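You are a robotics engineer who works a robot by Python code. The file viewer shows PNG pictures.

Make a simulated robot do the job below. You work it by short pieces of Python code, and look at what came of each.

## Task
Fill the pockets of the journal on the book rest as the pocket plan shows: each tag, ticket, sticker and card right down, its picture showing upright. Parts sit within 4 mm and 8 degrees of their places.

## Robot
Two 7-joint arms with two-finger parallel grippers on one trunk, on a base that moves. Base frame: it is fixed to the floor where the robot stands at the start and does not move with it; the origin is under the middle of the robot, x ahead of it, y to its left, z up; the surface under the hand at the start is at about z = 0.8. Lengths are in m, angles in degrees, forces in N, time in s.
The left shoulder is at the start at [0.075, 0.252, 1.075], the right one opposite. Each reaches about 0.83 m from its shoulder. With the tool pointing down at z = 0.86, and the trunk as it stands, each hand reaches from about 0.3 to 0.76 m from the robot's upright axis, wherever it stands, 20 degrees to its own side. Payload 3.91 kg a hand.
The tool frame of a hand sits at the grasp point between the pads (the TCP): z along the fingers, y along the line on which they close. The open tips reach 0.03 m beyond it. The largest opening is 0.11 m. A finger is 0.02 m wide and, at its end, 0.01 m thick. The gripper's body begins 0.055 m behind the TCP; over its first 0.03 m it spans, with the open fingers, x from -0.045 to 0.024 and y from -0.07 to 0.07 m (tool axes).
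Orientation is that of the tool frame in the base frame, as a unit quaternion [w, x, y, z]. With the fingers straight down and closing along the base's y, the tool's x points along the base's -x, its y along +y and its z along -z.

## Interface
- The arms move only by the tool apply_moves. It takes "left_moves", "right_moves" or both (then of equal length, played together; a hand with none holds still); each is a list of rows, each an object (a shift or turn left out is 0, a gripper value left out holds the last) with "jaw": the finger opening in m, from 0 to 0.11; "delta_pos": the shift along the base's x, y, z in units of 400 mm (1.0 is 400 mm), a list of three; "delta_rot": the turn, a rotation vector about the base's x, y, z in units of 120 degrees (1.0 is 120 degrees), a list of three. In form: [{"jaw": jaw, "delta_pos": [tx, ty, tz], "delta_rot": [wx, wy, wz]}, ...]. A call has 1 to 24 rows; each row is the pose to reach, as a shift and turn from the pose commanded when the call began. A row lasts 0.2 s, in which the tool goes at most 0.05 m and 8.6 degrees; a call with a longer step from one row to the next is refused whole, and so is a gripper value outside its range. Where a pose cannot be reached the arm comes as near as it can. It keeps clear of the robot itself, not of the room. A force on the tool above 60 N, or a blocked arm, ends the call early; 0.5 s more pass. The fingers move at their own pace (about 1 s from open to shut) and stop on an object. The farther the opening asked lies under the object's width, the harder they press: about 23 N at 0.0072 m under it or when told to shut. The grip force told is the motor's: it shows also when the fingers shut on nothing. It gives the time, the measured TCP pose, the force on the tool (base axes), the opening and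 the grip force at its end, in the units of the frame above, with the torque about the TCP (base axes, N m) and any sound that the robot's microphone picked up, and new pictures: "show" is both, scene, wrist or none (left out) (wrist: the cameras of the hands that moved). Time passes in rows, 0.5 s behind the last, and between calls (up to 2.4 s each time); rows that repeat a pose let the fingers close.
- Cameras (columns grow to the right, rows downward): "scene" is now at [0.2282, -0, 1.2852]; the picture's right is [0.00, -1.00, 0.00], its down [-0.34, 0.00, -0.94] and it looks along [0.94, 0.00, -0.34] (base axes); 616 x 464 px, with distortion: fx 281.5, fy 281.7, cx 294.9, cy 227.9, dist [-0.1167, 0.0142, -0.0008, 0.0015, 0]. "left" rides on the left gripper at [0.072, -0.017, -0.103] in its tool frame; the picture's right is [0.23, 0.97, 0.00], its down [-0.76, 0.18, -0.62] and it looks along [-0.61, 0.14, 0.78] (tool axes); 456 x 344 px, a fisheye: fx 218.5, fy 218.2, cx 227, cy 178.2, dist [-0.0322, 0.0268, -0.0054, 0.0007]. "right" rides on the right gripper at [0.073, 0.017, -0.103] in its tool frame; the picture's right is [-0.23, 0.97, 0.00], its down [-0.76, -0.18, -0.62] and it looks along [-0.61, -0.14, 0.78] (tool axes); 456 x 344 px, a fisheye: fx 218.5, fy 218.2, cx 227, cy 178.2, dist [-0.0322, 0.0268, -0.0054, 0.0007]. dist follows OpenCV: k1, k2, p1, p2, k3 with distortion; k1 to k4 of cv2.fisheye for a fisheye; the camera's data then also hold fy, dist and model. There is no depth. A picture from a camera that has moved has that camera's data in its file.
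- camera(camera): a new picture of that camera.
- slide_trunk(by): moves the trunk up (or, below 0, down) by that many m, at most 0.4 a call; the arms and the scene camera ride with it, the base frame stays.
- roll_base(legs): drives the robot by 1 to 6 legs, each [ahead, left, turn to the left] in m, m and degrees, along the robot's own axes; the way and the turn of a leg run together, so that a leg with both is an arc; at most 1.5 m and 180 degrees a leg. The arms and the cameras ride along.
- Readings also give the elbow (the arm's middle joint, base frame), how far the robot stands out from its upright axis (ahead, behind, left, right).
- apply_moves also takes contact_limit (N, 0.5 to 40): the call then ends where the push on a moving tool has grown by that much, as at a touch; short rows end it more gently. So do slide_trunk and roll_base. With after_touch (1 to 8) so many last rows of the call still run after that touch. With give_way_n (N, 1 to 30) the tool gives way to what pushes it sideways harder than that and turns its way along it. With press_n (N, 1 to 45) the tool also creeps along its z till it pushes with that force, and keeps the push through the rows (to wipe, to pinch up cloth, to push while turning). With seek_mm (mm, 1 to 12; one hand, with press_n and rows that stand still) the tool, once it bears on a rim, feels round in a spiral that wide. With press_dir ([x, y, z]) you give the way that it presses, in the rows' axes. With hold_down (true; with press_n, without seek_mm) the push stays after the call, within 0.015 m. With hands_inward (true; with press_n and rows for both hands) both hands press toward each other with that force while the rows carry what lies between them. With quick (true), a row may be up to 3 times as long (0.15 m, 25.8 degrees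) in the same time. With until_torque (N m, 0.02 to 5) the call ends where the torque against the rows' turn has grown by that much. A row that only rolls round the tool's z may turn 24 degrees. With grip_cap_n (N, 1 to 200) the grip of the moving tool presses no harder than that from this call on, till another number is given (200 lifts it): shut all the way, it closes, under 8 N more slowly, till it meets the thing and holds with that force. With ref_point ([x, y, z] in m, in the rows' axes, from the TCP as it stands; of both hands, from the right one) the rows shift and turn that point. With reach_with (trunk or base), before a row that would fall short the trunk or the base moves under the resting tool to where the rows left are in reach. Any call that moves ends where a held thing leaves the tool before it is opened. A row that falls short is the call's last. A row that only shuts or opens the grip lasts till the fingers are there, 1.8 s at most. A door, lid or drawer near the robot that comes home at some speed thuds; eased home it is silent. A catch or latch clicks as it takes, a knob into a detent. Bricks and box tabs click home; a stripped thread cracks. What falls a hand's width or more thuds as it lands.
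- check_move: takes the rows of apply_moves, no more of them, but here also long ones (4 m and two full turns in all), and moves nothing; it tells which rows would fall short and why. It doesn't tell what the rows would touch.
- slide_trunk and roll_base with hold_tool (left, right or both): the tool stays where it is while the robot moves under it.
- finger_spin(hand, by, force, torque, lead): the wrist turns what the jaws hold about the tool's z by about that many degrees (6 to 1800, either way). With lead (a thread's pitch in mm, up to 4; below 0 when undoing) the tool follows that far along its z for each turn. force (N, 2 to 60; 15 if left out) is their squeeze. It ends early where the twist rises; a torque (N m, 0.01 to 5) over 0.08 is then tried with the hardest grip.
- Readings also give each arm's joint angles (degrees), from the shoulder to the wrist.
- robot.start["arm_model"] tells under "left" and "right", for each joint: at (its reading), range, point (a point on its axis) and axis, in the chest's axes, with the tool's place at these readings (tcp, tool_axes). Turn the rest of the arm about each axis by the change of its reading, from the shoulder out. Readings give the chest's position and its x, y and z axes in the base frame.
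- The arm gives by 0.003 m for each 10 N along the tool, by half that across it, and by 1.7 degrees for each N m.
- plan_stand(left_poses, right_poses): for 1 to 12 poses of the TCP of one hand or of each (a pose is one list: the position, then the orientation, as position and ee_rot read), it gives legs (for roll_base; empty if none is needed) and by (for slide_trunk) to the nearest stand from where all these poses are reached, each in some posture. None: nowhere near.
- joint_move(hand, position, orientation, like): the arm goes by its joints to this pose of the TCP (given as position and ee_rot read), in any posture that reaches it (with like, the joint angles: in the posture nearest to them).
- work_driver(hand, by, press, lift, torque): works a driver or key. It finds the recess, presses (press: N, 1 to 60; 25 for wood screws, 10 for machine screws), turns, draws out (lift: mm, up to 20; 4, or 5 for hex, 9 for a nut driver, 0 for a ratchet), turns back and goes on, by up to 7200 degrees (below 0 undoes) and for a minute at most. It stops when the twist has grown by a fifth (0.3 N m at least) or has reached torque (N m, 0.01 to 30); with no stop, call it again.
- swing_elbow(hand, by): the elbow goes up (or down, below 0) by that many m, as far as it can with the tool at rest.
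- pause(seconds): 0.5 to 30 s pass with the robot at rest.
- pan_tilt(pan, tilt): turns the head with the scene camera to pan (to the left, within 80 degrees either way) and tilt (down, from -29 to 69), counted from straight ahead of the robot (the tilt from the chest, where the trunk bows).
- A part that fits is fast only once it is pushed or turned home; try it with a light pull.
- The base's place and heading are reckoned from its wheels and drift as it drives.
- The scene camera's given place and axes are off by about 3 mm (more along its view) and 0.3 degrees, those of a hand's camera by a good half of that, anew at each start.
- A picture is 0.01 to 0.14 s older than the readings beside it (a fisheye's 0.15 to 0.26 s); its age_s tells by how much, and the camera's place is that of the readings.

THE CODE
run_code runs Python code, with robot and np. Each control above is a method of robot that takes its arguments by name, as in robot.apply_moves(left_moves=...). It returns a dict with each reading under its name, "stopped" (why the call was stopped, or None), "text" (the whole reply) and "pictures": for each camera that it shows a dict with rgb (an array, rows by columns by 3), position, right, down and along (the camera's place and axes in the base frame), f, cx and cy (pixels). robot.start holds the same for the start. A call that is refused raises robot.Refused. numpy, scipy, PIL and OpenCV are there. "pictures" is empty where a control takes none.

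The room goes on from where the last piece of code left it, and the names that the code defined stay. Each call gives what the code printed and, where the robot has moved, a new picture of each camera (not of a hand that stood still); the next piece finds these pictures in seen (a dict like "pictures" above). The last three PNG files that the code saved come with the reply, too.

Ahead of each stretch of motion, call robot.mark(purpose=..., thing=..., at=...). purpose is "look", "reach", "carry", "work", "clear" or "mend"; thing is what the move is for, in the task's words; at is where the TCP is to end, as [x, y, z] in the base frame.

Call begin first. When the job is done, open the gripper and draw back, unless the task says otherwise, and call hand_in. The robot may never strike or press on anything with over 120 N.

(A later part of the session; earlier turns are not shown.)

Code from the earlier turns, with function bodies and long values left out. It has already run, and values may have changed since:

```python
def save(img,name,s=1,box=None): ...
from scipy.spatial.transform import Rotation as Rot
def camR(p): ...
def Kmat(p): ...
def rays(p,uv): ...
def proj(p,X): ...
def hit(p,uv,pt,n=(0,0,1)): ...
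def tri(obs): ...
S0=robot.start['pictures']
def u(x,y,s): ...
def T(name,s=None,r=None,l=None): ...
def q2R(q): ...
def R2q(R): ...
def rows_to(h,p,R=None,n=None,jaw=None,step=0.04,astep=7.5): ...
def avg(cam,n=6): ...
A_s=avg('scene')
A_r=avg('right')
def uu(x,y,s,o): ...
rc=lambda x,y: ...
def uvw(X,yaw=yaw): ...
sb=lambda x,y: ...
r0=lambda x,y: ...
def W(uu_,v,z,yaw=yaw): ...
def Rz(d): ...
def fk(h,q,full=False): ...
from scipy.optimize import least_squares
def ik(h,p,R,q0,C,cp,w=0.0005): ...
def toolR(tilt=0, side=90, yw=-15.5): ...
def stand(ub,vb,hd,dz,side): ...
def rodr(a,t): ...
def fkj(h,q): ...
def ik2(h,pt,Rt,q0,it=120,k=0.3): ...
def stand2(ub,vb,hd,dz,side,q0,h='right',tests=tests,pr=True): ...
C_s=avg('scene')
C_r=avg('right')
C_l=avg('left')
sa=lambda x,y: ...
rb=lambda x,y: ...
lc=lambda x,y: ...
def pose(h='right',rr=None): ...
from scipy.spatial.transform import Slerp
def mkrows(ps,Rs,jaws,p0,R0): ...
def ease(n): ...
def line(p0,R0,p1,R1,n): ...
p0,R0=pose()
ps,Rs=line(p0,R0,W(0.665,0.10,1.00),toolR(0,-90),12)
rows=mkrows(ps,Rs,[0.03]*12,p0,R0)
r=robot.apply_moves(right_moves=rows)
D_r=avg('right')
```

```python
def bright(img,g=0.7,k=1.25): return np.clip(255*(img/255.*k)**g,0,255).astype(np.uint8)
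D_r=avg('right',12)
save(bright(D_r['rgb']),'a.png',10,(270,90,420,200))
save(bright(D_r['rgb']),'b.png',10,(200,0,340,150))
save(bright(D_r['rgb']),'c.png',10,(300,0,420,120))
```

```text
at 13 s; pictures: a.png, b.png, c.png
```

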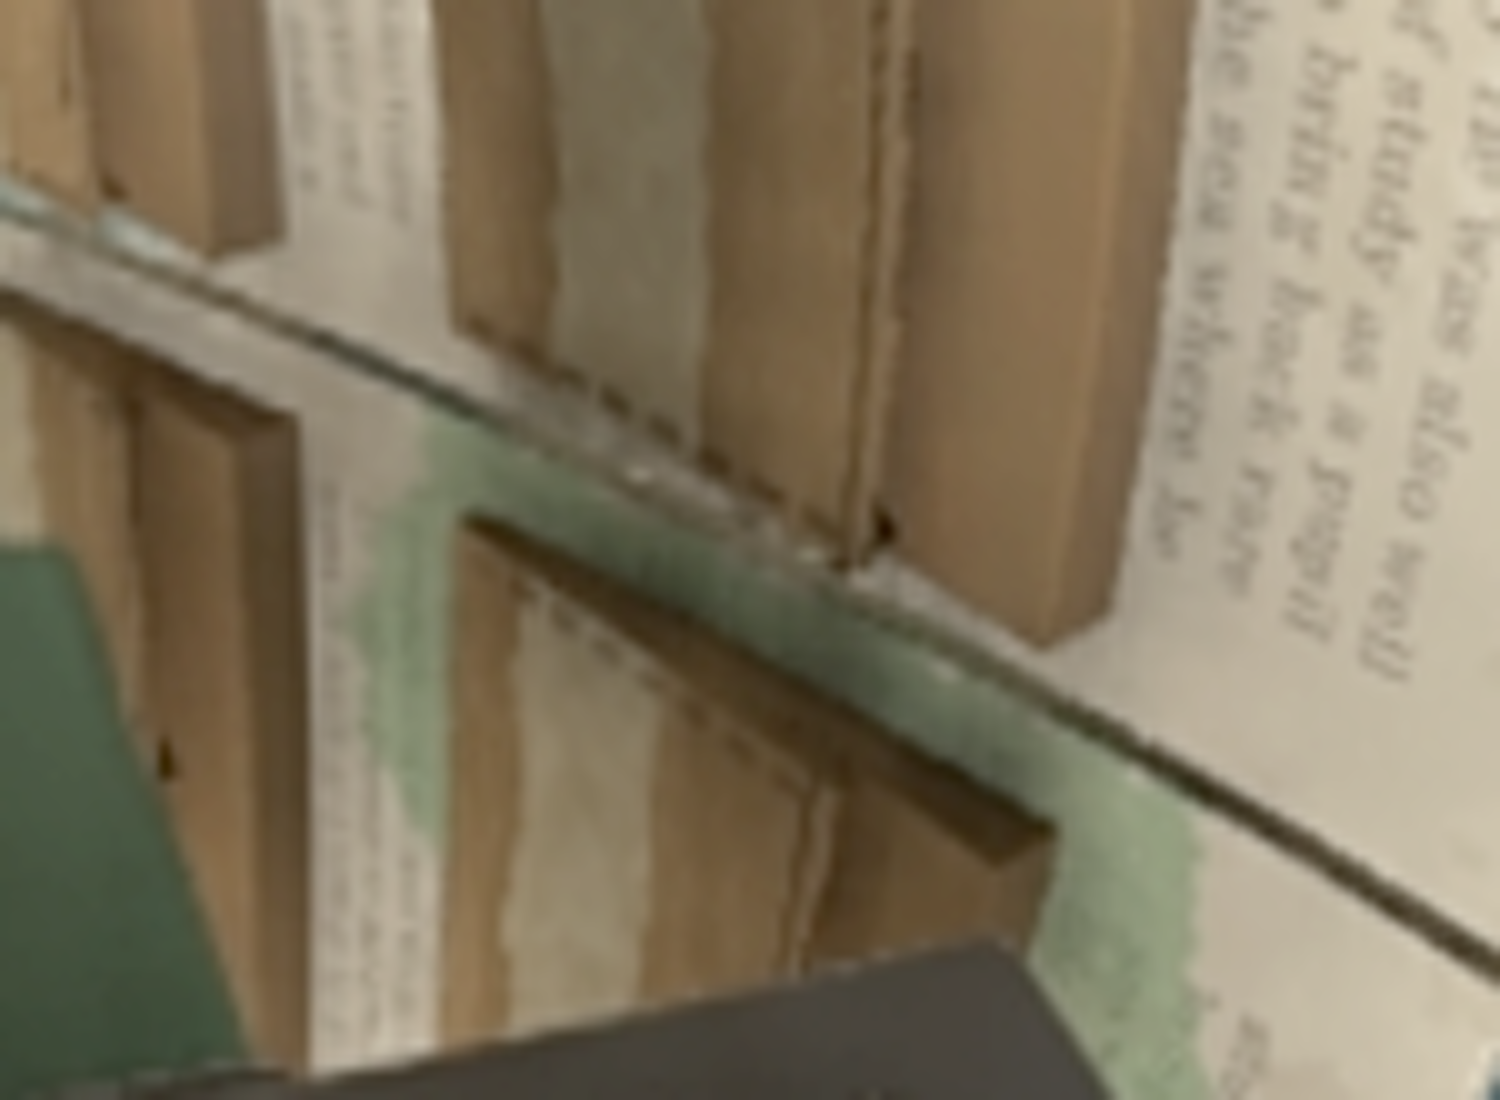

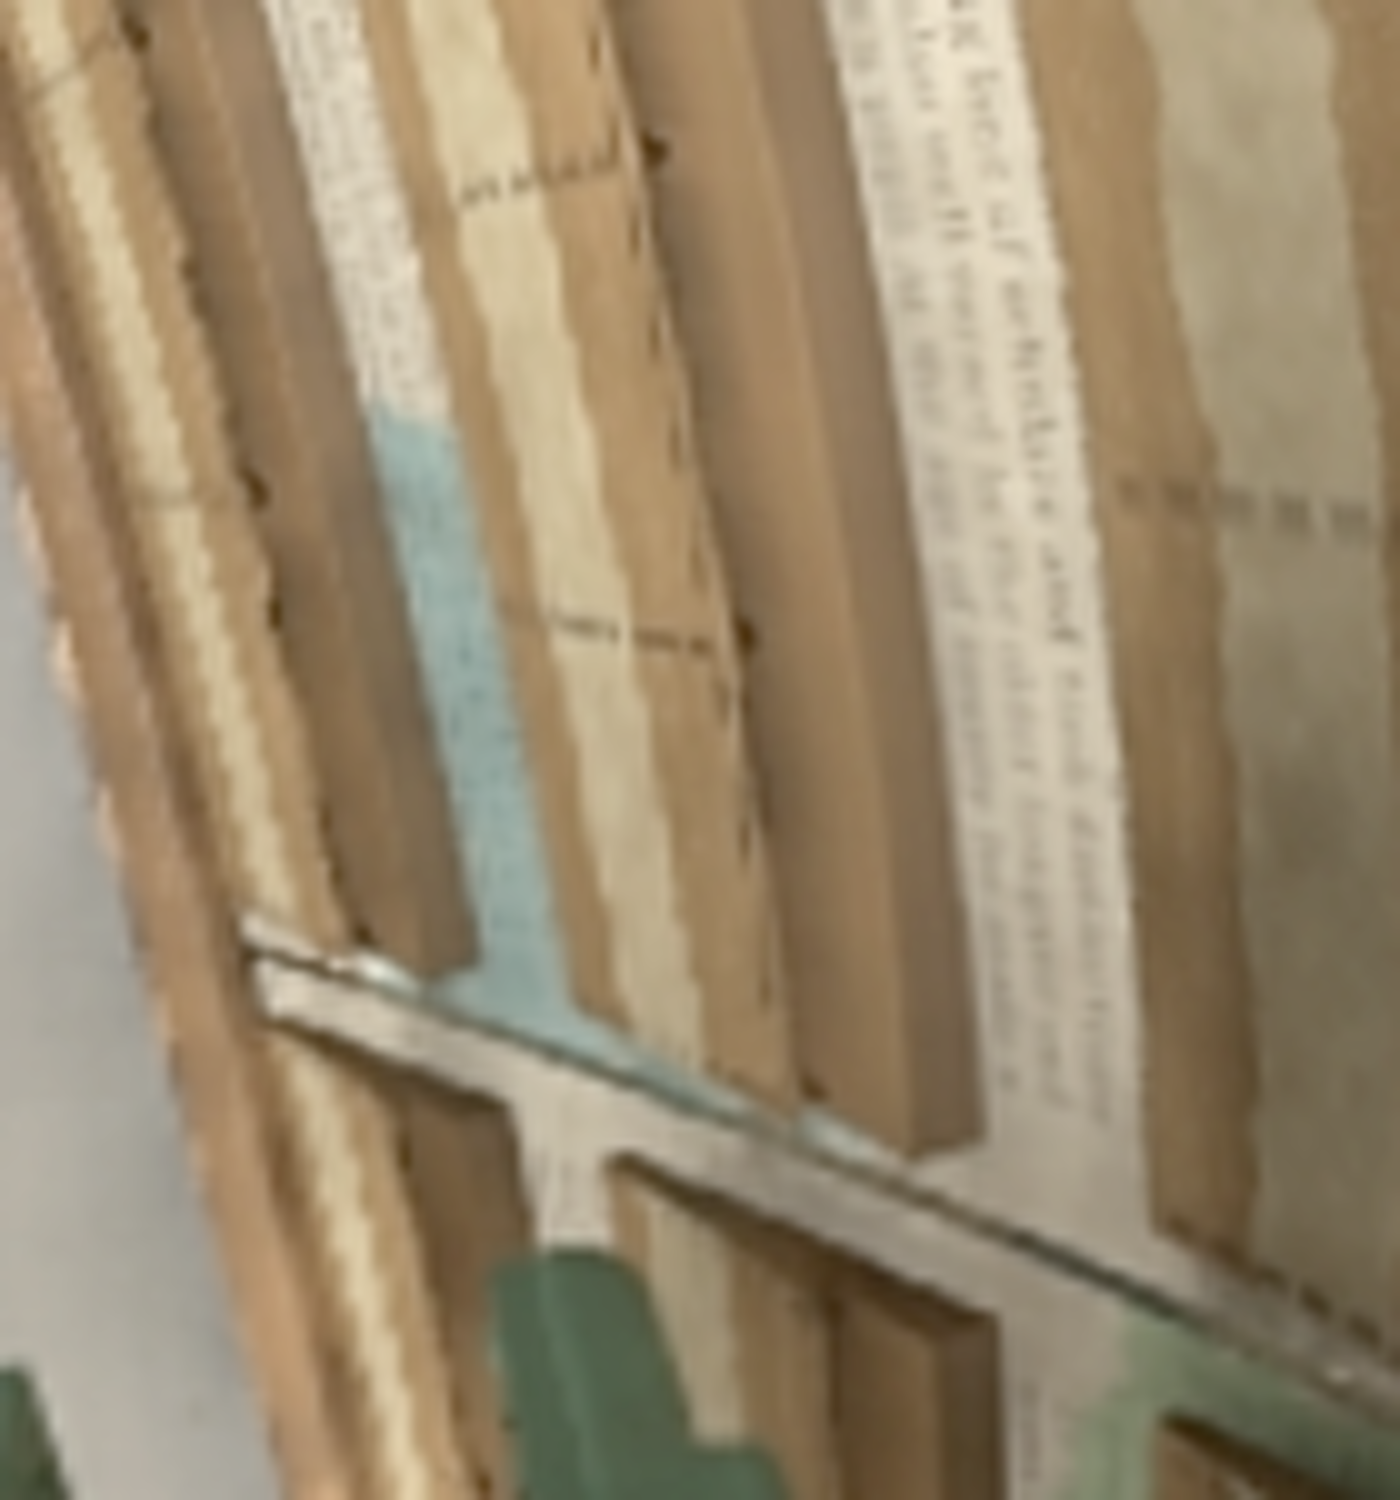

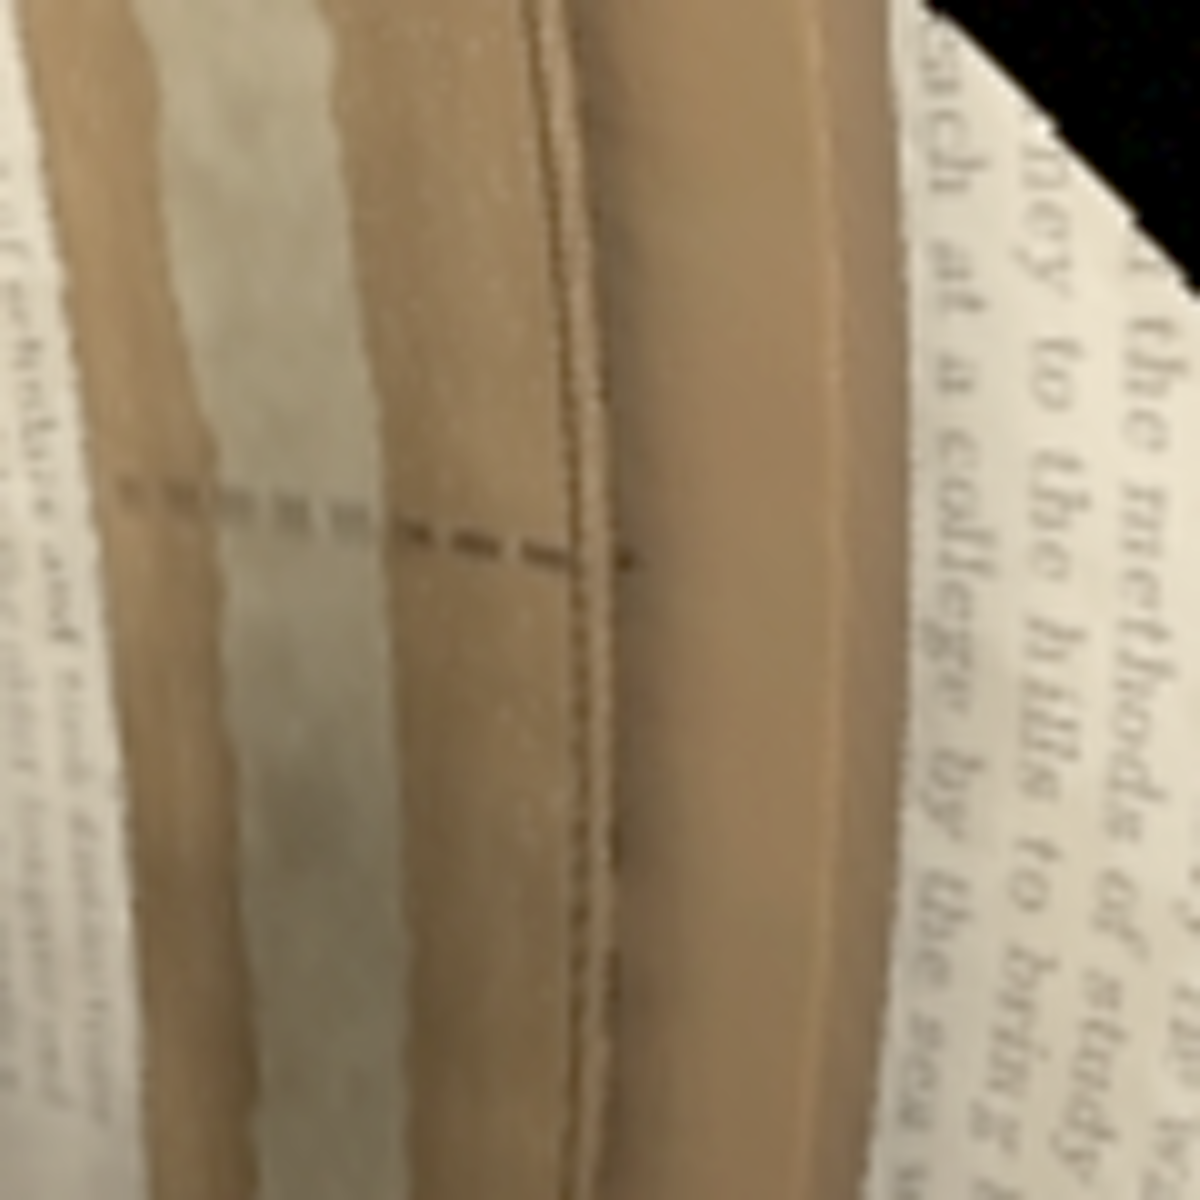

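```python
# observations: (view, camkey, moved(1=new stand), page(+1 left,-1 right), row k (0 bottom), end ('in'/'out' or fraction), profile point, uv)
OBS=[]
def add(view,ck,mv,o,s,lst):
    for (pg,k,end,pp,x,y) in lst: OBS.append((view,ck,mv,pg,k,end,pp,uu(x,y,s,o)))
add(D_r,'r',1,(270,90),10,[(1,2,0,'Wt',1045,650),(1,2,0,'Tp',1110,610),(1,2,0,'Ft',838,572),(1,2,0,'Bf',452,332),(1,1,0,'Wt',212,262),(1,1,0,'Tp',285,243),(1,1,0,'Ft',92,228),
  (-1,2,0,'Tp',1058,828),(-1,2,0,'Wt',993,863),(-1,2,0,'Ft',812,785),(-1,2,0,'Bp',470,512),(-1,2,0,'Bf',462,528),(-1,1,0,'Tp',300,413),(-1,1,0,'Wt',237,430)])
add(D_r,'r',1,(200,0),10,[(1,0,0,'Wt',420,990),(1,0,0,'Tp',478,965),(-1,0,0,'Tp',510,1102),(-1,1,0,'Bp',615,1155),(1,1,0,'Bf',578,1012),(1,1,0.25,'Ft',728,652),(1,1,0.5,'Ft',622,160),(1,0,1/3,'Ft',228,503),(1,0,2/3,'Ft',112,42)])
add(D_r,'r',1,(300,0),10,[(1,2,1/3,'Ft',580,562)])
add(C_r,'r',1,(175,35),7,[(1,2,1,'Tp',1290,533),(1,2,1,'Bf',1203,404),(1,1,1,'Tp',1163,358),(1,1,1,'Bf',1080,256),(1,0,1,'Tp',1050,215),(1,2,0,'Tp',805,741),(1,1,0,'Tp',710,547),(1,0,0,'Tp',630,393),
  (-1,2,0,'Tp',745,765),(-1,2,1,'Tp',240,977),(-1,1,0,'Tp',655,573),(-1,1,1,'Tp',203,778),(-1,0,0,'Tp',585,410),(-1,0,1,'Tp',168,610),(1,2,0,'Bf',730,594),(1,1,0,'Bf',650,431),(-1,2,0,'Bf',685,620),(-1,1,0,'Bf',603,453),(-1,2,1,'Bf',211,835),(-1,1,1,'Bf',175,657)])
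add(C_s,'s',1,(240,180),8,[(1,2,1,'Tp',146,428),(1,2,1,'Bf',180,617),(1,1,1,'Tp',192,685),(1,1,1,'Bf',228,862),(1,0,1,'Tp',240,925),(1,2,0,'Tp',704,303),(1,1,0,'Tp',732,555),(1,0,0,'Tp',762,782),
  (-1,2,0,'Tp',753,292),(-1,2,1,'Tp',1246,180),(-1,1,0,'Tp',780,542),(-1,1,1,'Tp',1250,416),(-1,0,0,'Tp',806,770),(-1,0,1,'Tp',1260,640)])
add(A_s,'s',0,(145,105),7,[(1,0,1,'Tp',197,750),(1,0,0,'Tp',724,730),(1,0,1,'Bf',218,918),(1,0,0,'Bf',733,900),(1,1,1,'Tp',168,505),(1,1,0,'Tp',706,482),(1,1,1,'Bf',188,678),(1,1,0,'Bf',716,662),(1,2,1,'Tp',141,245),(1,2,0,'Tp',694,220),(1,2,1,'Bf',163,430),(1,2,0,'Bf',703,408),
 (-1,2,0,'Tp',750,218),(-1,2,1,'Tp',1313,205),(-1,2,0,'Bf',762,407),(-1,2,1,'Bf',1310,393),(-1,1,0,'Tp',765,480),(-1,1,1,'Tp',1312,465),(-1,1,0,'Bf',775,660),(-1,1,1,'Bf',1307,643),(-1,0,0,'Tp',779,729),(-1,0,1,'Tp',1310,715),(-1,0,0,'Bf',787,900),(-1,0,1,'Bf',1306,885)])
add(A_r,'r',0,(250,25),7,[(1,0,0,'Tp',866,954),(1,0,1,'Tp',1200,888),(1,0,0,'Bp',812,815),(1,0,1,'Bf',1143,768),(1,1,0,'Bp',892,1015),(1,1,1,'Bf',1225,945),(1,1,1,'Tp',1275,1083),(1,2,1,'Bf',1298,1140),(1,2,1,'Tp',1342,1278),(-1,0,1,'Tp',368,1042),(-1,0,1,'Bp',328,893),(-1,1,1,'Bp',388,1108)])
names=['u0','v0','z0','yaw','lean','a','b','pitch','sTp','sWt','hWt','sFt','hFt','sBf','hBf']
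x0=np.array([0.668,0.10,0.826,-15.5,29,0.009,0.173,0.076,0.054,0.053,0.008,0.038,0.009,-0.0005,0.003])
def jframe(g):
    y=np.radians(g['yaw']); le=np.radians(g['lean']); a=np.array([np.cos(y),np.sin(y),0]); ev=np.array([-np.sin(y),np.cos(y),0]); z=np.array([0,0,1.])
    return W(g['u0'],g['v0'],g['z0']),ev,a*np.sin(le)+z*np.cos(le),-a*np.cos(le)+z*np.sin(le)
def jpt(g,pg,k,end,pp):
    O,ev,es,en=jframe(g)
    s,h={'Bp':(0,0),'Tp':(g['sTp'],0)}.get(pp) or (g['s'+pp],g['h'+pp]) if isinstance(pp,str) else pp
    return O+ev*pg*(g['a']+(g['b']-g['a'])*end)+es*(k*g['pitch']+s)+en*h
def corr(view,c,base=None):
    p=dict(view); Rm=camR(view); pos=view['position']+Rm@c[:3]; Rm=Rm@Rot.from_rotvec(c[3:6]).as_matrix()
    if base is not None:
        Bz=Rot.from_rotvec([0,0,base[2]]).as_matrix(); pv=np.array([0.65,-0.08,0]); pos=Bz@(pos-pv)+pv+[base[0],base[1],0]; Rm=Bz@Rm
    p['position']=pos; p['right'],p['down'],p['along']=Rm.T
    return p
def unpack(x): return dict(zip(names,x[:15])),{'s':x[15:21],'r':x[21:27]},x[27:30]
def resid(x):
    g,cc,base=unpack(x); e=[]; cache={}
    for view,ck,mv,pg,k,end,pp,uv in OBS:
        if id(view) not in cache: cache[id(view)]=corr(view,cc[ck],None if mv else base)
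        e.append((proj(cache[id(view)],jpt(g,pg,k,end,pp))[0]-uv)/0.4)
    return np.r_[np.ravel(e),cc['s'][:3]/[.002,.002,.004],cc['s'][3:]/.004,cc['r'][:3]/.0015,cc['r'][3:]/.0025,base/[.01,.01,.02]]
sol=least_squares(resid,np.r_[x0,np.zeros(15)],x_scale='jac',loss='soft_l1')
G,CC,BASE=unpack(sol.x); sd=np.sqrt(np.diag(np.linalg.inv(sol.jac.T@sol.jac)))
for n,v,s in zip(names,sol.x,sd): print(n,round(v,4),round(s,4))
print(CC,BASE,sd[15:]); e=resid(sol.x)[:2*len(OBS)].reshape(-1,2)*.4; print(np.sqrt((e**2).mean()))
for o,ee in zip(OBS,e):
    if np.abs(ee).max()>0.9: print(o[1:7],ee)
```

```text
u0 0.6613 0.0007
v0 0.0945 0.0005
z0 0.8357 0.0021
yaw -16.0722 0.1764
lean 27.9086 0.1798
a 0.0081 0.0001
b 0.1682 0.0006
pitch 0.0741 0.0003
sTp 0.0536 0.0005
sWt 0.0527 0.0006
hWt 0.0063 0.0004
sFt 0.0393 0.0005
hFt 0.0084 0.0004
sBf 0.0011 0.0005
hBf 0.0023 0.0004
{'s': array([ 0.0064, -0.0006,  0.0059, -0.0006,  0.0031,  0.0043]), 'r': array([-0.0023,  0.001 ,  0.0006, -0.0003,  0.0011,  0.0004])} [ 0.0016  0.0007 -0.006 ] [0.0022 0.0017 0.0019 0.0027 0.0033 0.0023 0.0008 0.0012 0.0013 0.0017 0.0019 0.002  0.0011 0.0007 0.0031]
0.40131035992535435
('r', 1, -1, 1, 0, 'Wt') [-0.7024  1.2641]
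('r', 1, 1, 1, 0.25, 'Ft') [-1.2382  0.4606]
('r', 1, 1, 0, 0.6666666666666666, 'Ft') [-0.0897 -1.5158]
('s', 1, -1, 2, 1, 'Tp') [-1.2868  0.8901]
at 13 s; pictures: none, as the robot has not moved
```

```python
save(bright(D_r['rgb'],0.6,1.6),'a.png',8,(20,0,190,130))
save(bright(D_r['rgb'],0.6,1.6),'b.png',9,(50,90,190,230))
save(bright(C_s['rgb']),'c.png',7,(265,295,475,435))
```

```text
at 13 s; pictures: a.png, b.png, c.png
```

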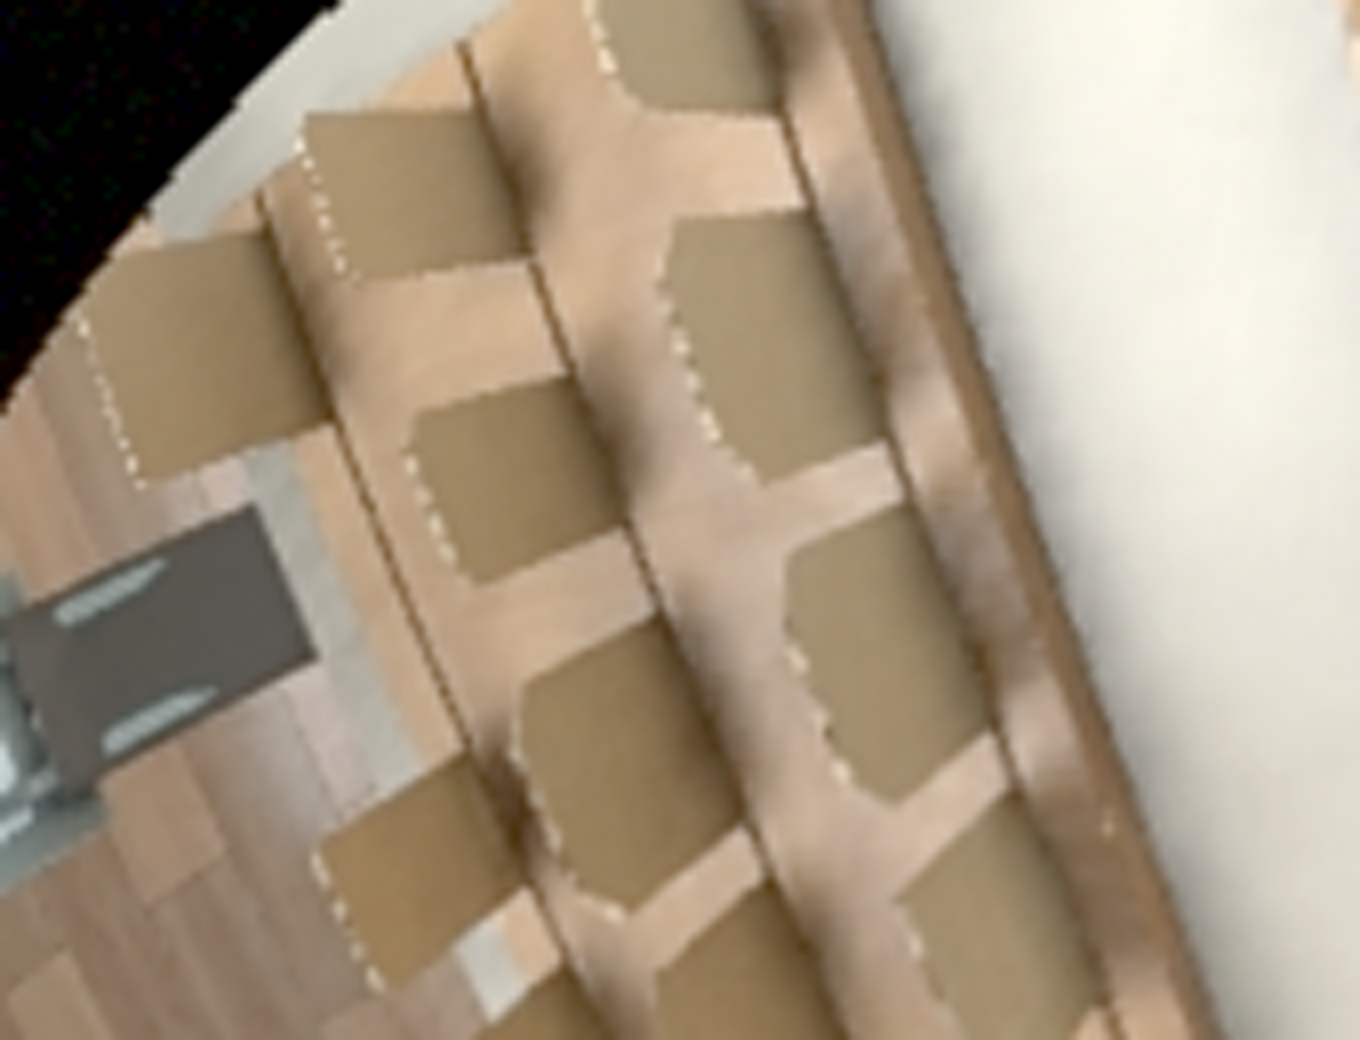

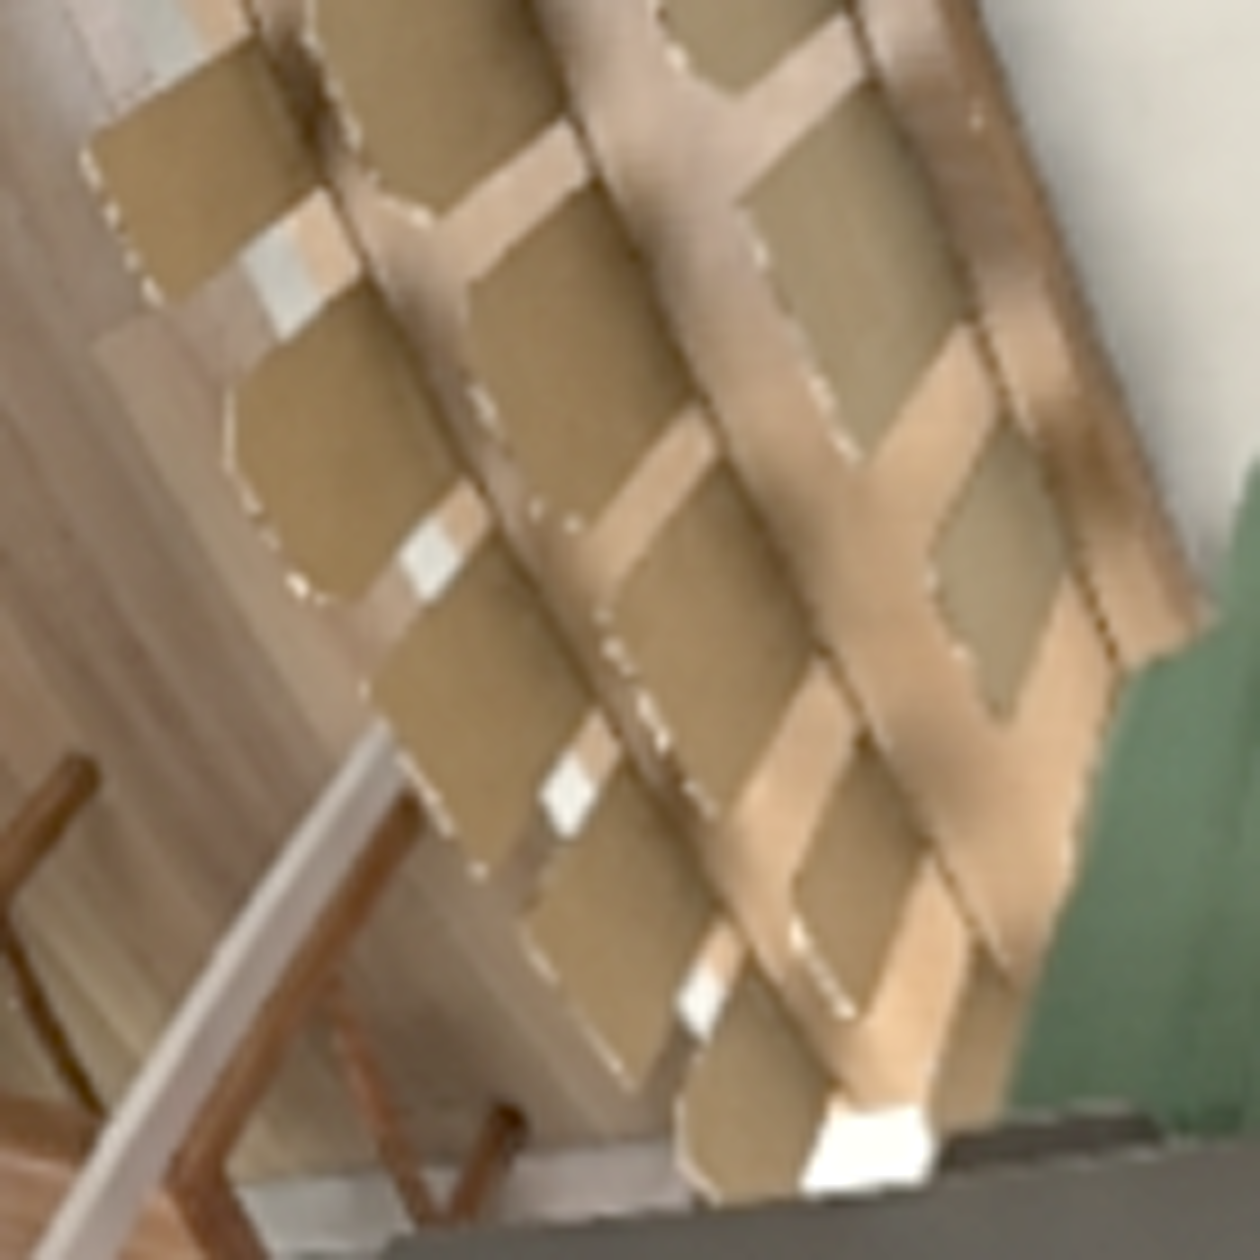

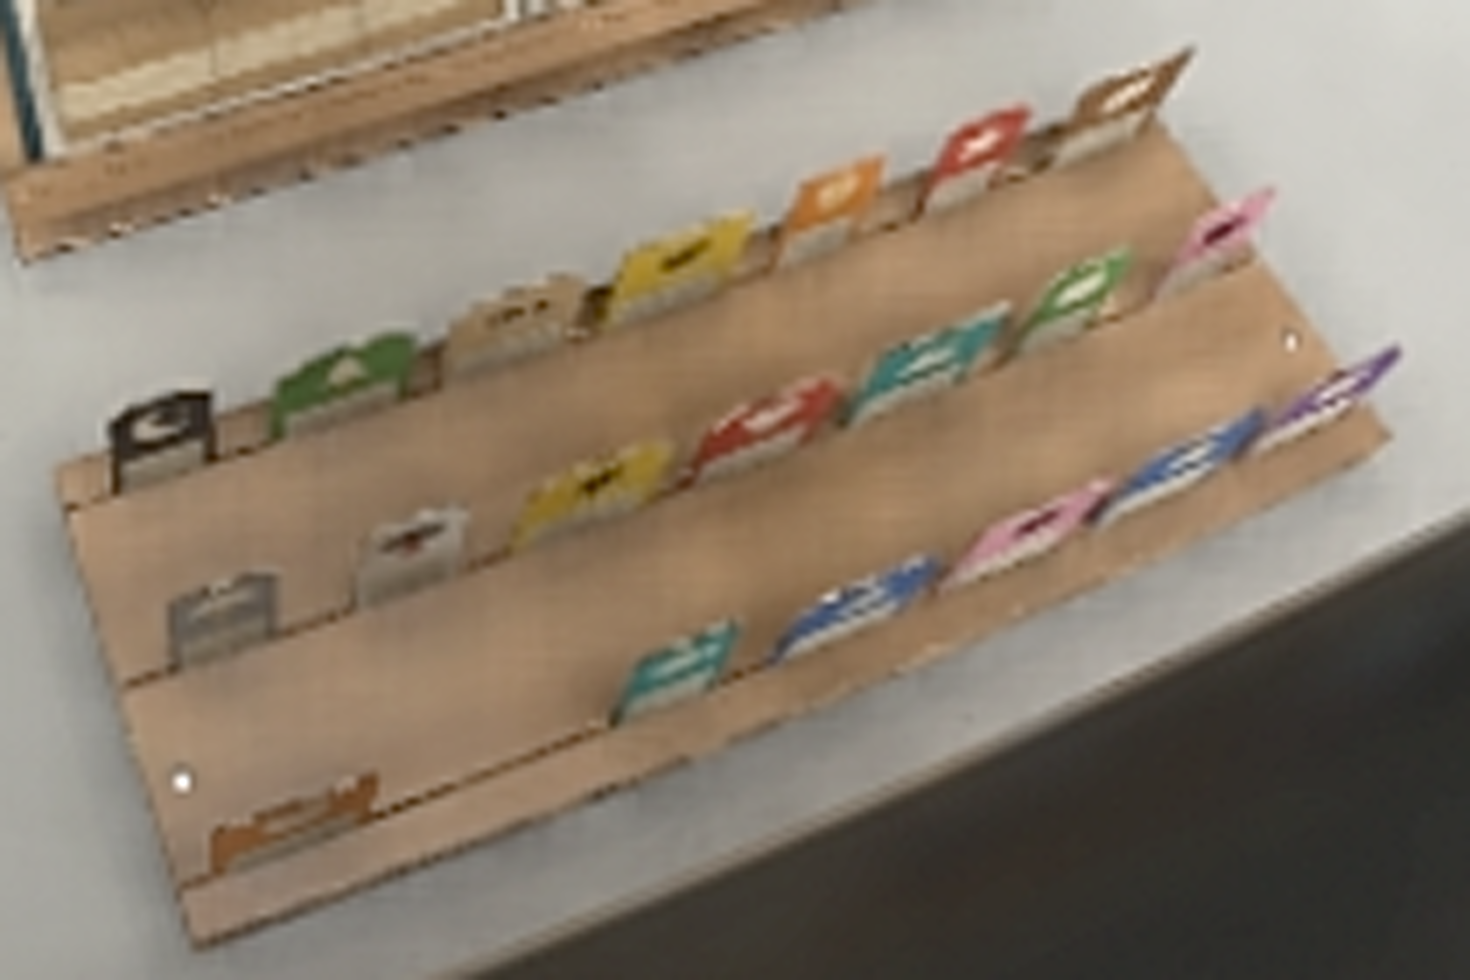

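```python
RACK=[['moon','tree','key','bird','balloon','star','leaf'],['umbrella','mushroom','sun','heart','mountain','apple','cup'],['cat',None,'fish','boat','flower','house','butterfly']]
SLOT={n:(j,i) for j,row in enumerate(RACK) for i,n in enumerate(row) if n}
PLAN={(1,2):['heart','key','tree'],(-1,2):['boat','sun','butterfly'],(1,1):['cup','fish','balloon','umbrella'],(-1,1):['moon','mushroom','star','apple'],(1,0):['bird','house','leaf'],(-1,0):['mountain','flower','cat']}
POCK={}; TYPE={}
for (pg,k),l in PLAN.items():
    for i,n in enumerate(l):
        f=(i+.5)/len(l); POCK[n]=(pg,k,1-f if pg==1 else f); TYPE[n]={2:'tag',0:'card',1:'ticket' if pg==1 else 'sticker'}[k]
CARDS=list(SLOT); assert set(CARDS)==set(POCK) and len(CARDS)==20
ROBS=[]
def addr(view,ck,mv,o,s,txt):
    for it in txt.replace('\n',';').split(';'):
        w=it.split()
        if not w: continue
        for m in range(1,len(w),3): ROBS.append((view,ck,mv,w[0],w[m],uu(float(w[m+1]),float(w[m+2]),s,o)))
addr(D_r,'r',1,(20,0),8,'''moon BR 782 115;tree BL 812 210 BR 888 442;key BL 912 502 BR 995 730;bird BL 1020 790;umbrella BL 478 110 BR 532 258 TL 298 115 TR 355 283
mushroom BL 573 375 BR 627 527;sun BL 660 612 BR 748 825;heart BL 772 880;cat BL 268 230 BR 333 420 TR 143 490;fish BL 470 750 BR 528 883 TL 312 850 TR 380 998''')
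addr(D_r,'r',1,(50,90),9,'''bird BR 975 320 TL 736 207 TR 862 468;balloon BL 1005 415 BR 1070 575;heart BR 700 402;mountain BL 722 450 BR 822 650 TL 600 608 TR 720 822
apple BL 862 735 BR 930 848;boat BL 365 275 BR 472 475;flower BL 495 520 BR 600 705 TL 365 683 TR 487 880;house BL 622 752 BR 722 912 TL 522 922 TR 636 1092''')
addr(C_s,'s',1,(265,295),7,'''moon BL 113 493 BR 218 460;tree BL 275 440 BR 410 395;bird TR 755 210;leaf TR 1195 45;mountain TR 1010 302 BL 840 428;fish BL 612 722;cat BL 212 873 TR 380 770
rack FL 197 948 FR 1393 433 SL 182 781 SR 1290 342''')
addr(A_s,'s',0,(115,245),6,'''leaf TR 1438 80 TL 1291 86 BR 1412 190 BL 1277 196;bird TR 874 102 TL 724 106 BL 745 213 BR 886 210;mountain TR 1075 250 TL 909 256 BL 917 360 BR 1075 355
cat TL 38 446 BL 108 542 BR 265 541;flower TL 906 434 TR 1084 428 BL 916 532 BR 1083 527;house TL 1127 427 TR 1306 418 BL 1124 523 BR 1287 518;moon BL 245 226 BR 345 224
umbrella BL 200 375 BR 300 373;star BL 1118 202 BR 1223 199;cup BL 1322 342 BR 1428 337;apple BL 1135 351 BR 1243 347;butterfly BL 1328 513 BR 1488 505;rack FR 1529 548 FL 80 585''')
addr(A_r,'r',0,(250,25),7,'rack FR 108 124 FL 1238 133 SR 172 264 SL 1216 249;leaf TR 255 610 TL 418 590 BR 222 547 BL 366 527;bird TR 812 546 TL 935 542;mountain TL 785 361')
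addr(S0['right'],'r',0,(210,50),7,'rack FR 103 93 FL 1097 246 SR 123 204 SL 1057 331;leaf TR 112 473 TL 243 476;mountain TR 463 345 TL 577 354;cat TL 1143 317')
rn=['ru','rv','rz','ryaw','rp','cpch','Fu','Fv','Su','Sv','Sz','w_tag','w_card','w_ticket','w_sticker','h_tag','h_card','h_ticket','h_sticker']
rx0=np.array([0.487,0.095,0.82,-16,0.06,0.055,-0.07,0.195,-0.03,0.19,0.001,.044,.044,.032,.032,.055,.055,.055,.055])
def rframe(g):
    y=np.radians(g['ryaw']); return W(g['ru'],g['rv'],g['rz']),np.array([np.cos(y),np.sin(y),0]),np.array([-np.sin(y),np.cos(y),0])
def rpt(g,n,pp):
    O,a,ev=rframe(g); z=np.array([0,0,1.])
    if n=='rack':
        sg=1 if pp[1]=='L' else -1
        return O+a*g[pp[0]+'u']+ev*sg*g[pp[0]+'v']+z*(g['Sz'] if pp[0]=='S' else 0)
    j,i=SLOT[n]; t=TYPE[n]
    return O+a*(1-j)*g['rp']+ev*((3-i)*g['cpch']+g['dv_'+n]+{'L':.5,'R':-.5,'C':0}[pp[1]]*g['w_'+t])+z*(g['h_'+t] if pp[0]=='T' else 0)
allnames=names+['c%d'%i for i in range(15)]+rn+['dv_'+n for n in CARDS]
EXTRA=[]
def resid2(x):
    g=dict(zip(allnames,x)); _,cc,base=unpack(x); e=[]; cache={}
    for view,ck,mv,n,pp,uv in ROBS:
        if id(view) not in cache: cache[id(view)]=corr(view,cc[ck],None if mv else base)
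        e.append((proj(cache[id(view)],rpt(g,n,pp))[0]-uv)/0.4)
    ex=[f(g,cc,base) for f in EXTRA]
    return np.r_[np.ravel(e),resid(x[:30]),x[-20:]/0.002,(x[30:49]-rx0)/np.array([1]*15+[.01]*4)*np.array([0]*15+[1]*4),np.concatenate(ex) if ex else []]
X=np.r_[sol.x,rx0,np.zeros(20)]
def fit(pr=True):
    global X,G,CC,BASE,SD
    s=least_squares(resid2,X,x_scale='jac',loss='soft_l1',max_nfev=40); X=s.x; _,CC,BASE=unpack(X); G=dict(zip(allnames,X))
    SD=dict(zip(allnames,np.sqrt(np.diag(np.linalg.pinv(s.jac.T@s.jac)))))
    if pr:
        print('; '.join('%s %.4f(%.4f)'%(n,G[n],SD[n]) for n in allnames))
        e=resid2(X)[:2*len(ROBS)].reshape(-1,2)*.4; print('rms',np.sqrt((e**2).mean()))
        for o,ee in zip(ROBS,e):
            if np.abs(ee).max()>1.0: print(o[1:5],ee)
fit()
```

```text
u0 0.6614(0.0005); v0 0.0945(0.0004); z0 0.8363(0.0020); yaw -15.9632(0.1609); lean 27.9700(0.1693); a 0.0081(0.0001); b 0.1677(0.0005); pitch 0.0739(0.0003); sTp 0.0532(0.0005); sWt 0.0525(0.0005); hWt 0.0062(0.0004); sFt 0.0391(0.0005); hFt 0.0084(0.0004); sBf 0.0009(0.0005); hBf 0.0022(0.0004); c0 0.0061(0.0014); c1 -0.0007(0.0014); c2 0.0070(0.0016); c3 -0.0014(0.0019); c4 0.0037(0.0022); c5 0.0028(0.0019); c6 -0.0021(0.0007); c7 0.0011(0.0011); c8 0.0008(0.0013); c9 -0.0004(0.0012); c10 0.0021(0.0019); c11 -0.0023(0.0020); c12 0.0029(0.0008); c13 0.0007(0.0006); c14 -0.0076(0.0013); ru 0.4967(0.0007); rv 0.0954(0.0006); rz 0.8187(0.0019); ryaw -15.9855(0.1490); rp 0.0550(0.0002); cpch 0.0559(0.0003); Fu -0.0682(0.0005); Fv 0.1981(0.0008); Su -0.0277(0.0006); Sv 0.1895(0.0007); Sz -0.0021(0.0012); w_tag 0.0446(0.0004); w_card 0.0444(0.0003); w_ticket 0.0314(0.0004); w_sticker 0.0321(0.0005); h_tag 0.0550(0.0100); h_card 0.0521(0.0004); h_ticket 0.0508(0.0006); h_sticker 0.0550(0.0100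); dv_moon 0.0010(0.0009); dv_tree -0.0004(0.0007); dv_key -0.0004(0.0006); dv_bird -0.0002(0.0005); dv_balloon -0.0016(0.0008); dv_star 0.0004(0.0009); dv_leaf 0.0004(0.0008); dv_umbrella 0.0002(0.0008); dv_mushroom -0.0002(0.0007); dv_sun -0.0002(0.0006); dv_heart -0.0010(0.0006); dv_mountain 0.0003(0.0005); dv_apple -0.0005(0.0007); dv_cup 0.0002(0.0009); dv_cat 0.0003(0.0008); dv_fish -0.0001(0.0005); dv_boat -0.0006(0.0006); dv_flower 0.0002(0.0005); dv_house 0.0004(0.0006); dv_butterfly 0.0003(0.0009)
rms 0.44310164156138343
('r', 1, 'cat', 'TR') [ 0.8148 -1.3265]
('r', 1, 'bird', 'TL') [ 1.6861 -1.2114]
('r', 1, 'bird', 'TR') [1.026  0.2434]
('s', 1, 'rack', 'FL') [ 0.3406 -1.4383]
('s', 0, 'cat', 'BL') [1.8825 0.0948]
('r', 0, 'rack', 'FR') [ 1.0857 -0.5209]
('r', 0, 'leaf', 'BR') [-1.1476 -0.2591]
('r', 0, 'bird', 'TR') [1.226  0.4138]
('r', 0, 'mountain', 'TL') [ 1.501  -0.3187]
('r', 0, 'mountain', 'TR') [-1.0167 -0.1839]
at 13 s; pictures: none, as the robot has not moved
```

```python
def toolG(tilt=0.0):
    return toolR(tilt,-90,G['ryaw'])
def plan_path(p0,R0,wps,vmax=0.21,acc=0.55,wmax=35.,vend=None):
    """wps: list of dict(p,R,rad,v,jaw): corner radius at it, speed limit and jaw on the leg that leads to it"""
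    P=[np.array(p0)]+[np.array(w['p']) for w in wps]; RV=[np.zeros(3)]+[(w['R']*R0.inv()).as_rotvec() for w in wps]
    k=vmax/np.radians(wmax)*0.6
    Q=[np.r_[p,rv*k] for p,rv in zip(P,RV)]; pts=[Q[0]]; leg=[0]; cur=Q[0]
    for i in range(1,len(Q)):
        rad=wps[i-1].get('rad',0) if i<len(Q)-1 else 0
        if rad>0:
            d1=Q[i]-Q[i-1]; d2=Q[i+1]-Q[i]; l1=np.linalg.norm(d1); l2=np.linalg.norm(d2)
            r1,r2=(rad,wps[i-1].get('rad2',rad))
            A=Q[i]-d1/l1*min(r1,np.linalg.norm(Q[i]-cur)); B=Q[i]+d2/l2*min(r2,l2*0.5)
        else: A=B=Q[i]
        n=max(2,int(np.linalg.norm(A-cur)/0.0005))
        for s in np.linspace(0,1,n+1)[1:]: pts.append(cur+(A-cur)*s); leg.append(i-1)
        if rad>0:
            for s in np.linspace(0,1,81)[1:]: pts.append((1-s)**2*A+2*s*(1-s)*Q[i]+s*s*B); leg.append(i-1 if s<.5 else i)
        cur=B
    pts=np.array(pts); ds=np.linalg.norm(np.diff(pts,axis=0),axis=1)+1e-9
    v=np.array([wps[l].get('v',vmax) for l in leg],float); v[0]=0.02; v[-1]=0.01
    for i in range(1,len(v)): v[i]=min(v[i],np.sqrt(v[i-1]**2+2*acc*ds[i-1]))
    for i in range(len(v)-2,-1,-1): v[i]=min(v[i],np.sqrt(v[i+1]**2+2*acc*ds[i]))
    t=np.r_[0,np.cumsum(ds/((v[1:]+v[:-1])/2))]; n=int(np.ceil(t[-1]/0.2)); ts=np.arange(1,n+1)/n*t[-1]
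    out=np.array([np.interp(ts,t,pts[:,c]) for c in range(6)]).T; li=[leg[min(len(leg)-1,np.searchsorted(t,x))] for x in ts]
    return [o[:3] for o in out],[Rot.from_rotvec(o[3:]/k)*R0 for o in out],[wps[l].get('jaw') for l in li]
def brief(r):
    p,R=pose('right',r)
    print('t',r['clock'],'stopped',r['stopped'],'p',p,'F',r['right_contact_force'],'T',r['right_wrist_torque'],'w',r['right_width'],'grip',r['right_gripper_force'],'q',r['right_joint angles'])
    std=('clock','left_','right_','trunk travel','robot x','stands out','chest ','head pan','right joints allow','left joints allow')
    for ln in r['text'].split('\n'):
        if not ln.startswith(std): print('   !!',ln)
def go(wps,tail=[],check=True,p0R0=None,**kw):
    global r
    p0,R0=p0R0 or pose()
    pk={k:kw.pop(k) for k in('vmax','acc') if k in kw}
    ps,Rs,js=plan_path(p0,R0,wps,**pk)
    for j in tail: ps.append(ps[-1]); Rs.append(Rs[-1]); js.append(j)
    rows=mkrows(ps,Rs,js,p0,R0); assert len(rows)<=24,len(rows)
    if check:
        t=robot.check_move(right_moves=rows)['text']
        if 'every row is in reach' not in t: print(t); raise RuntimeError('reach')
    r=robot.apply_moves(right_moves=rows,**kw); brief(r)
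    p,R=pose(); print('   rows',len(rows),'err mm',(p-ps[-1])*1000,'deg',np.degrees((R*Rs[-1].inv()).as_rotvec()).round(2))
    return r
Z=np.array([0,0,1.])
top=rpt(G,'tree','TC'); top[2]=0.872
robot.mark(purpose="reach",thing="tree tag",at=list(top+Z*0.019))
go([dict(p=top+Z*0.05,R=toolG(0),jaw=0.018)])
E_r=avg('right',8); E_s=avg('scene',4)
save(bright(E_r['rgb']),'a.png',3.4)
```

```text
t 15.1 stopped None p [0.589  0.0481 0.9237] F [0.5, -0.6, 0.4] T [0.0, 0.01, 0.0] w 0.0185 grip 0.1 q [-65.6, 146.8, 53.5, 120.2, -97.6, 59.2, -4.2]
   rows 6 err mm [ 1.3892 -3.107   1.7   ] deg [0.09 0.07 0.3 ]
at 15 s; pictures: scene, right, a.png
```

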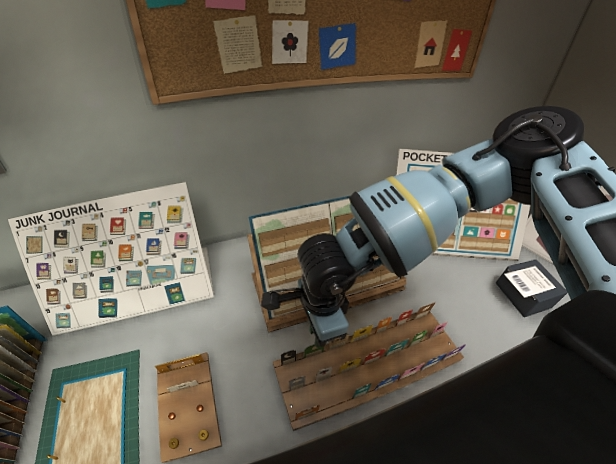

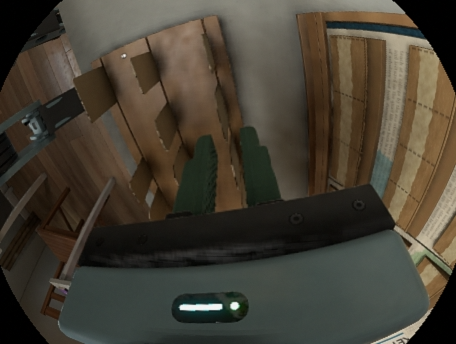

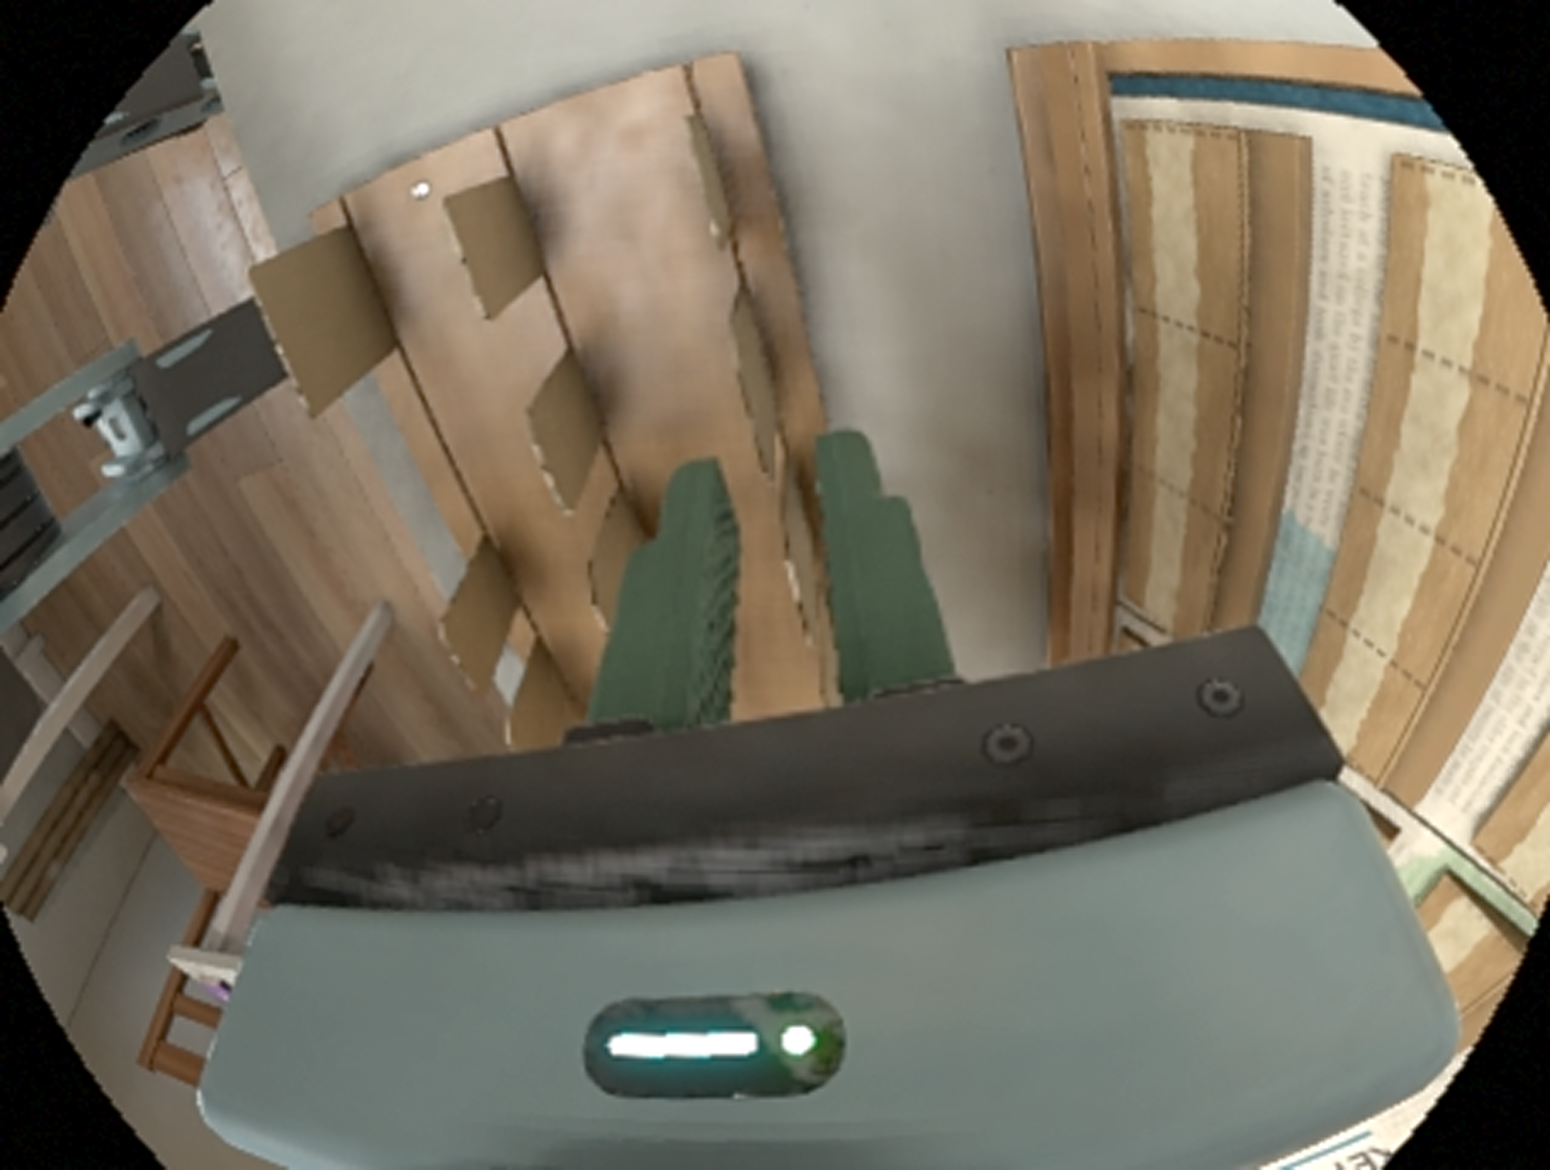

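```python
print(r['right_elbow'],r['chest position'],r['trunk travel left (down, up)'])
def chest(): return np.array(r['chest axes']).T,np.array(r['chest position'])
def selfmotion(q,sg,n=40,st=0.05):
    Cb,cpb=chest(); q=np.array(q,float); p0,R0,_,_=fkj('right',q); prev=None; out=[]
    for i in range(n):
        p,Rm,J,P=fkj('right',q); nv=np.linalg.svd(J)[2][-1]
        if prev is None:
            dz=(Cb@(fkj('right',q+nv)[3][3]-P[3]))[2]; nv*=np.sign(dz)*sg
        else: nv*=np.sign(nv@prev)
        prev=nv; e=np.r_[p0-p,Rot.from_matrix(R0@Rm.T).as_rotvec()]
        q=q+np.degrees(nv*st+np.linalg.pinv(J)@e); out.append((q.copy(),Cb@P[3]+cpb))
    return out
for q,el in selfmotion(r['right_joint angles'],-1,80)[::5]: print(q.round(),uvw(el).round(3))
save(bright(E_r['rgb'],0.65,1.4),'a.png',8,(65,5,255,165))
save(bright(E_r['rgb']),'b.png',7,(290,0,456,220))
```

```text
[0.4735, -0.1879, 1.2748] [0.2889, 0.2956, 1.2399] [-0.487, 0.027]
[-67. 146.  55. 120. -98.  61.  -4.] [ 0.505 -0.055  1.273]
[ -74.  142.   64.  120. -101.   68.   -6.] [ 0.497 -0.072  1.24 ]
[ -82.  140.   73.  120. -104.   75.   -7.] [ 0.488 -0.083  1.207]
[ -90.  139.   82.  120. -107.   81.   -9.] [ 0.478 -0.089  1.175]
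[ -98.  138.   92.  120. -110.   87.  -11.] [ 0.467 -0.091  1.144]
[-106.  139.  101.  120. -113.   93.  -14.] [ 0.456 -0.089  1.113]
[-114.  141.  110.  120. -117.   99.  -17.] [ 0.443 -0.083  1.082]
[-121.  143.  119.  120. -121.  105.  -20.] [ 0.429 -0.072  1.052]
[-128.  147.  127.  120. -126.  111.  -24.] [ 0.414 -0.056  1.023]
[-134.  152.  135.  120. -132.  117.  -29.] [ 0.398 -0.036  0.996]
[-139.  157.  142.  120. -139.  122.  -35.] [ 0.383 -0.011  0.972]
[-143.  162.  147.  120. -146.  127.  -42.] [0.368 0.017 0.953]
[-147.  168.  152.  120. -154.  130.  -50.] [0.355 0.046 0.938]
[-149.  173.  157.  120. -163.  133.  -58.] [0.343 0.076 0.928]
[-152.  179.  161.  120. -172.  134.  -66.] [0.332 0.106 0.922]
[-153.  184.  165.  120. -181.  134.  -75.] [0.323 0.136 0.92 ]
at 15 s; pictures: a.png, b.png
```

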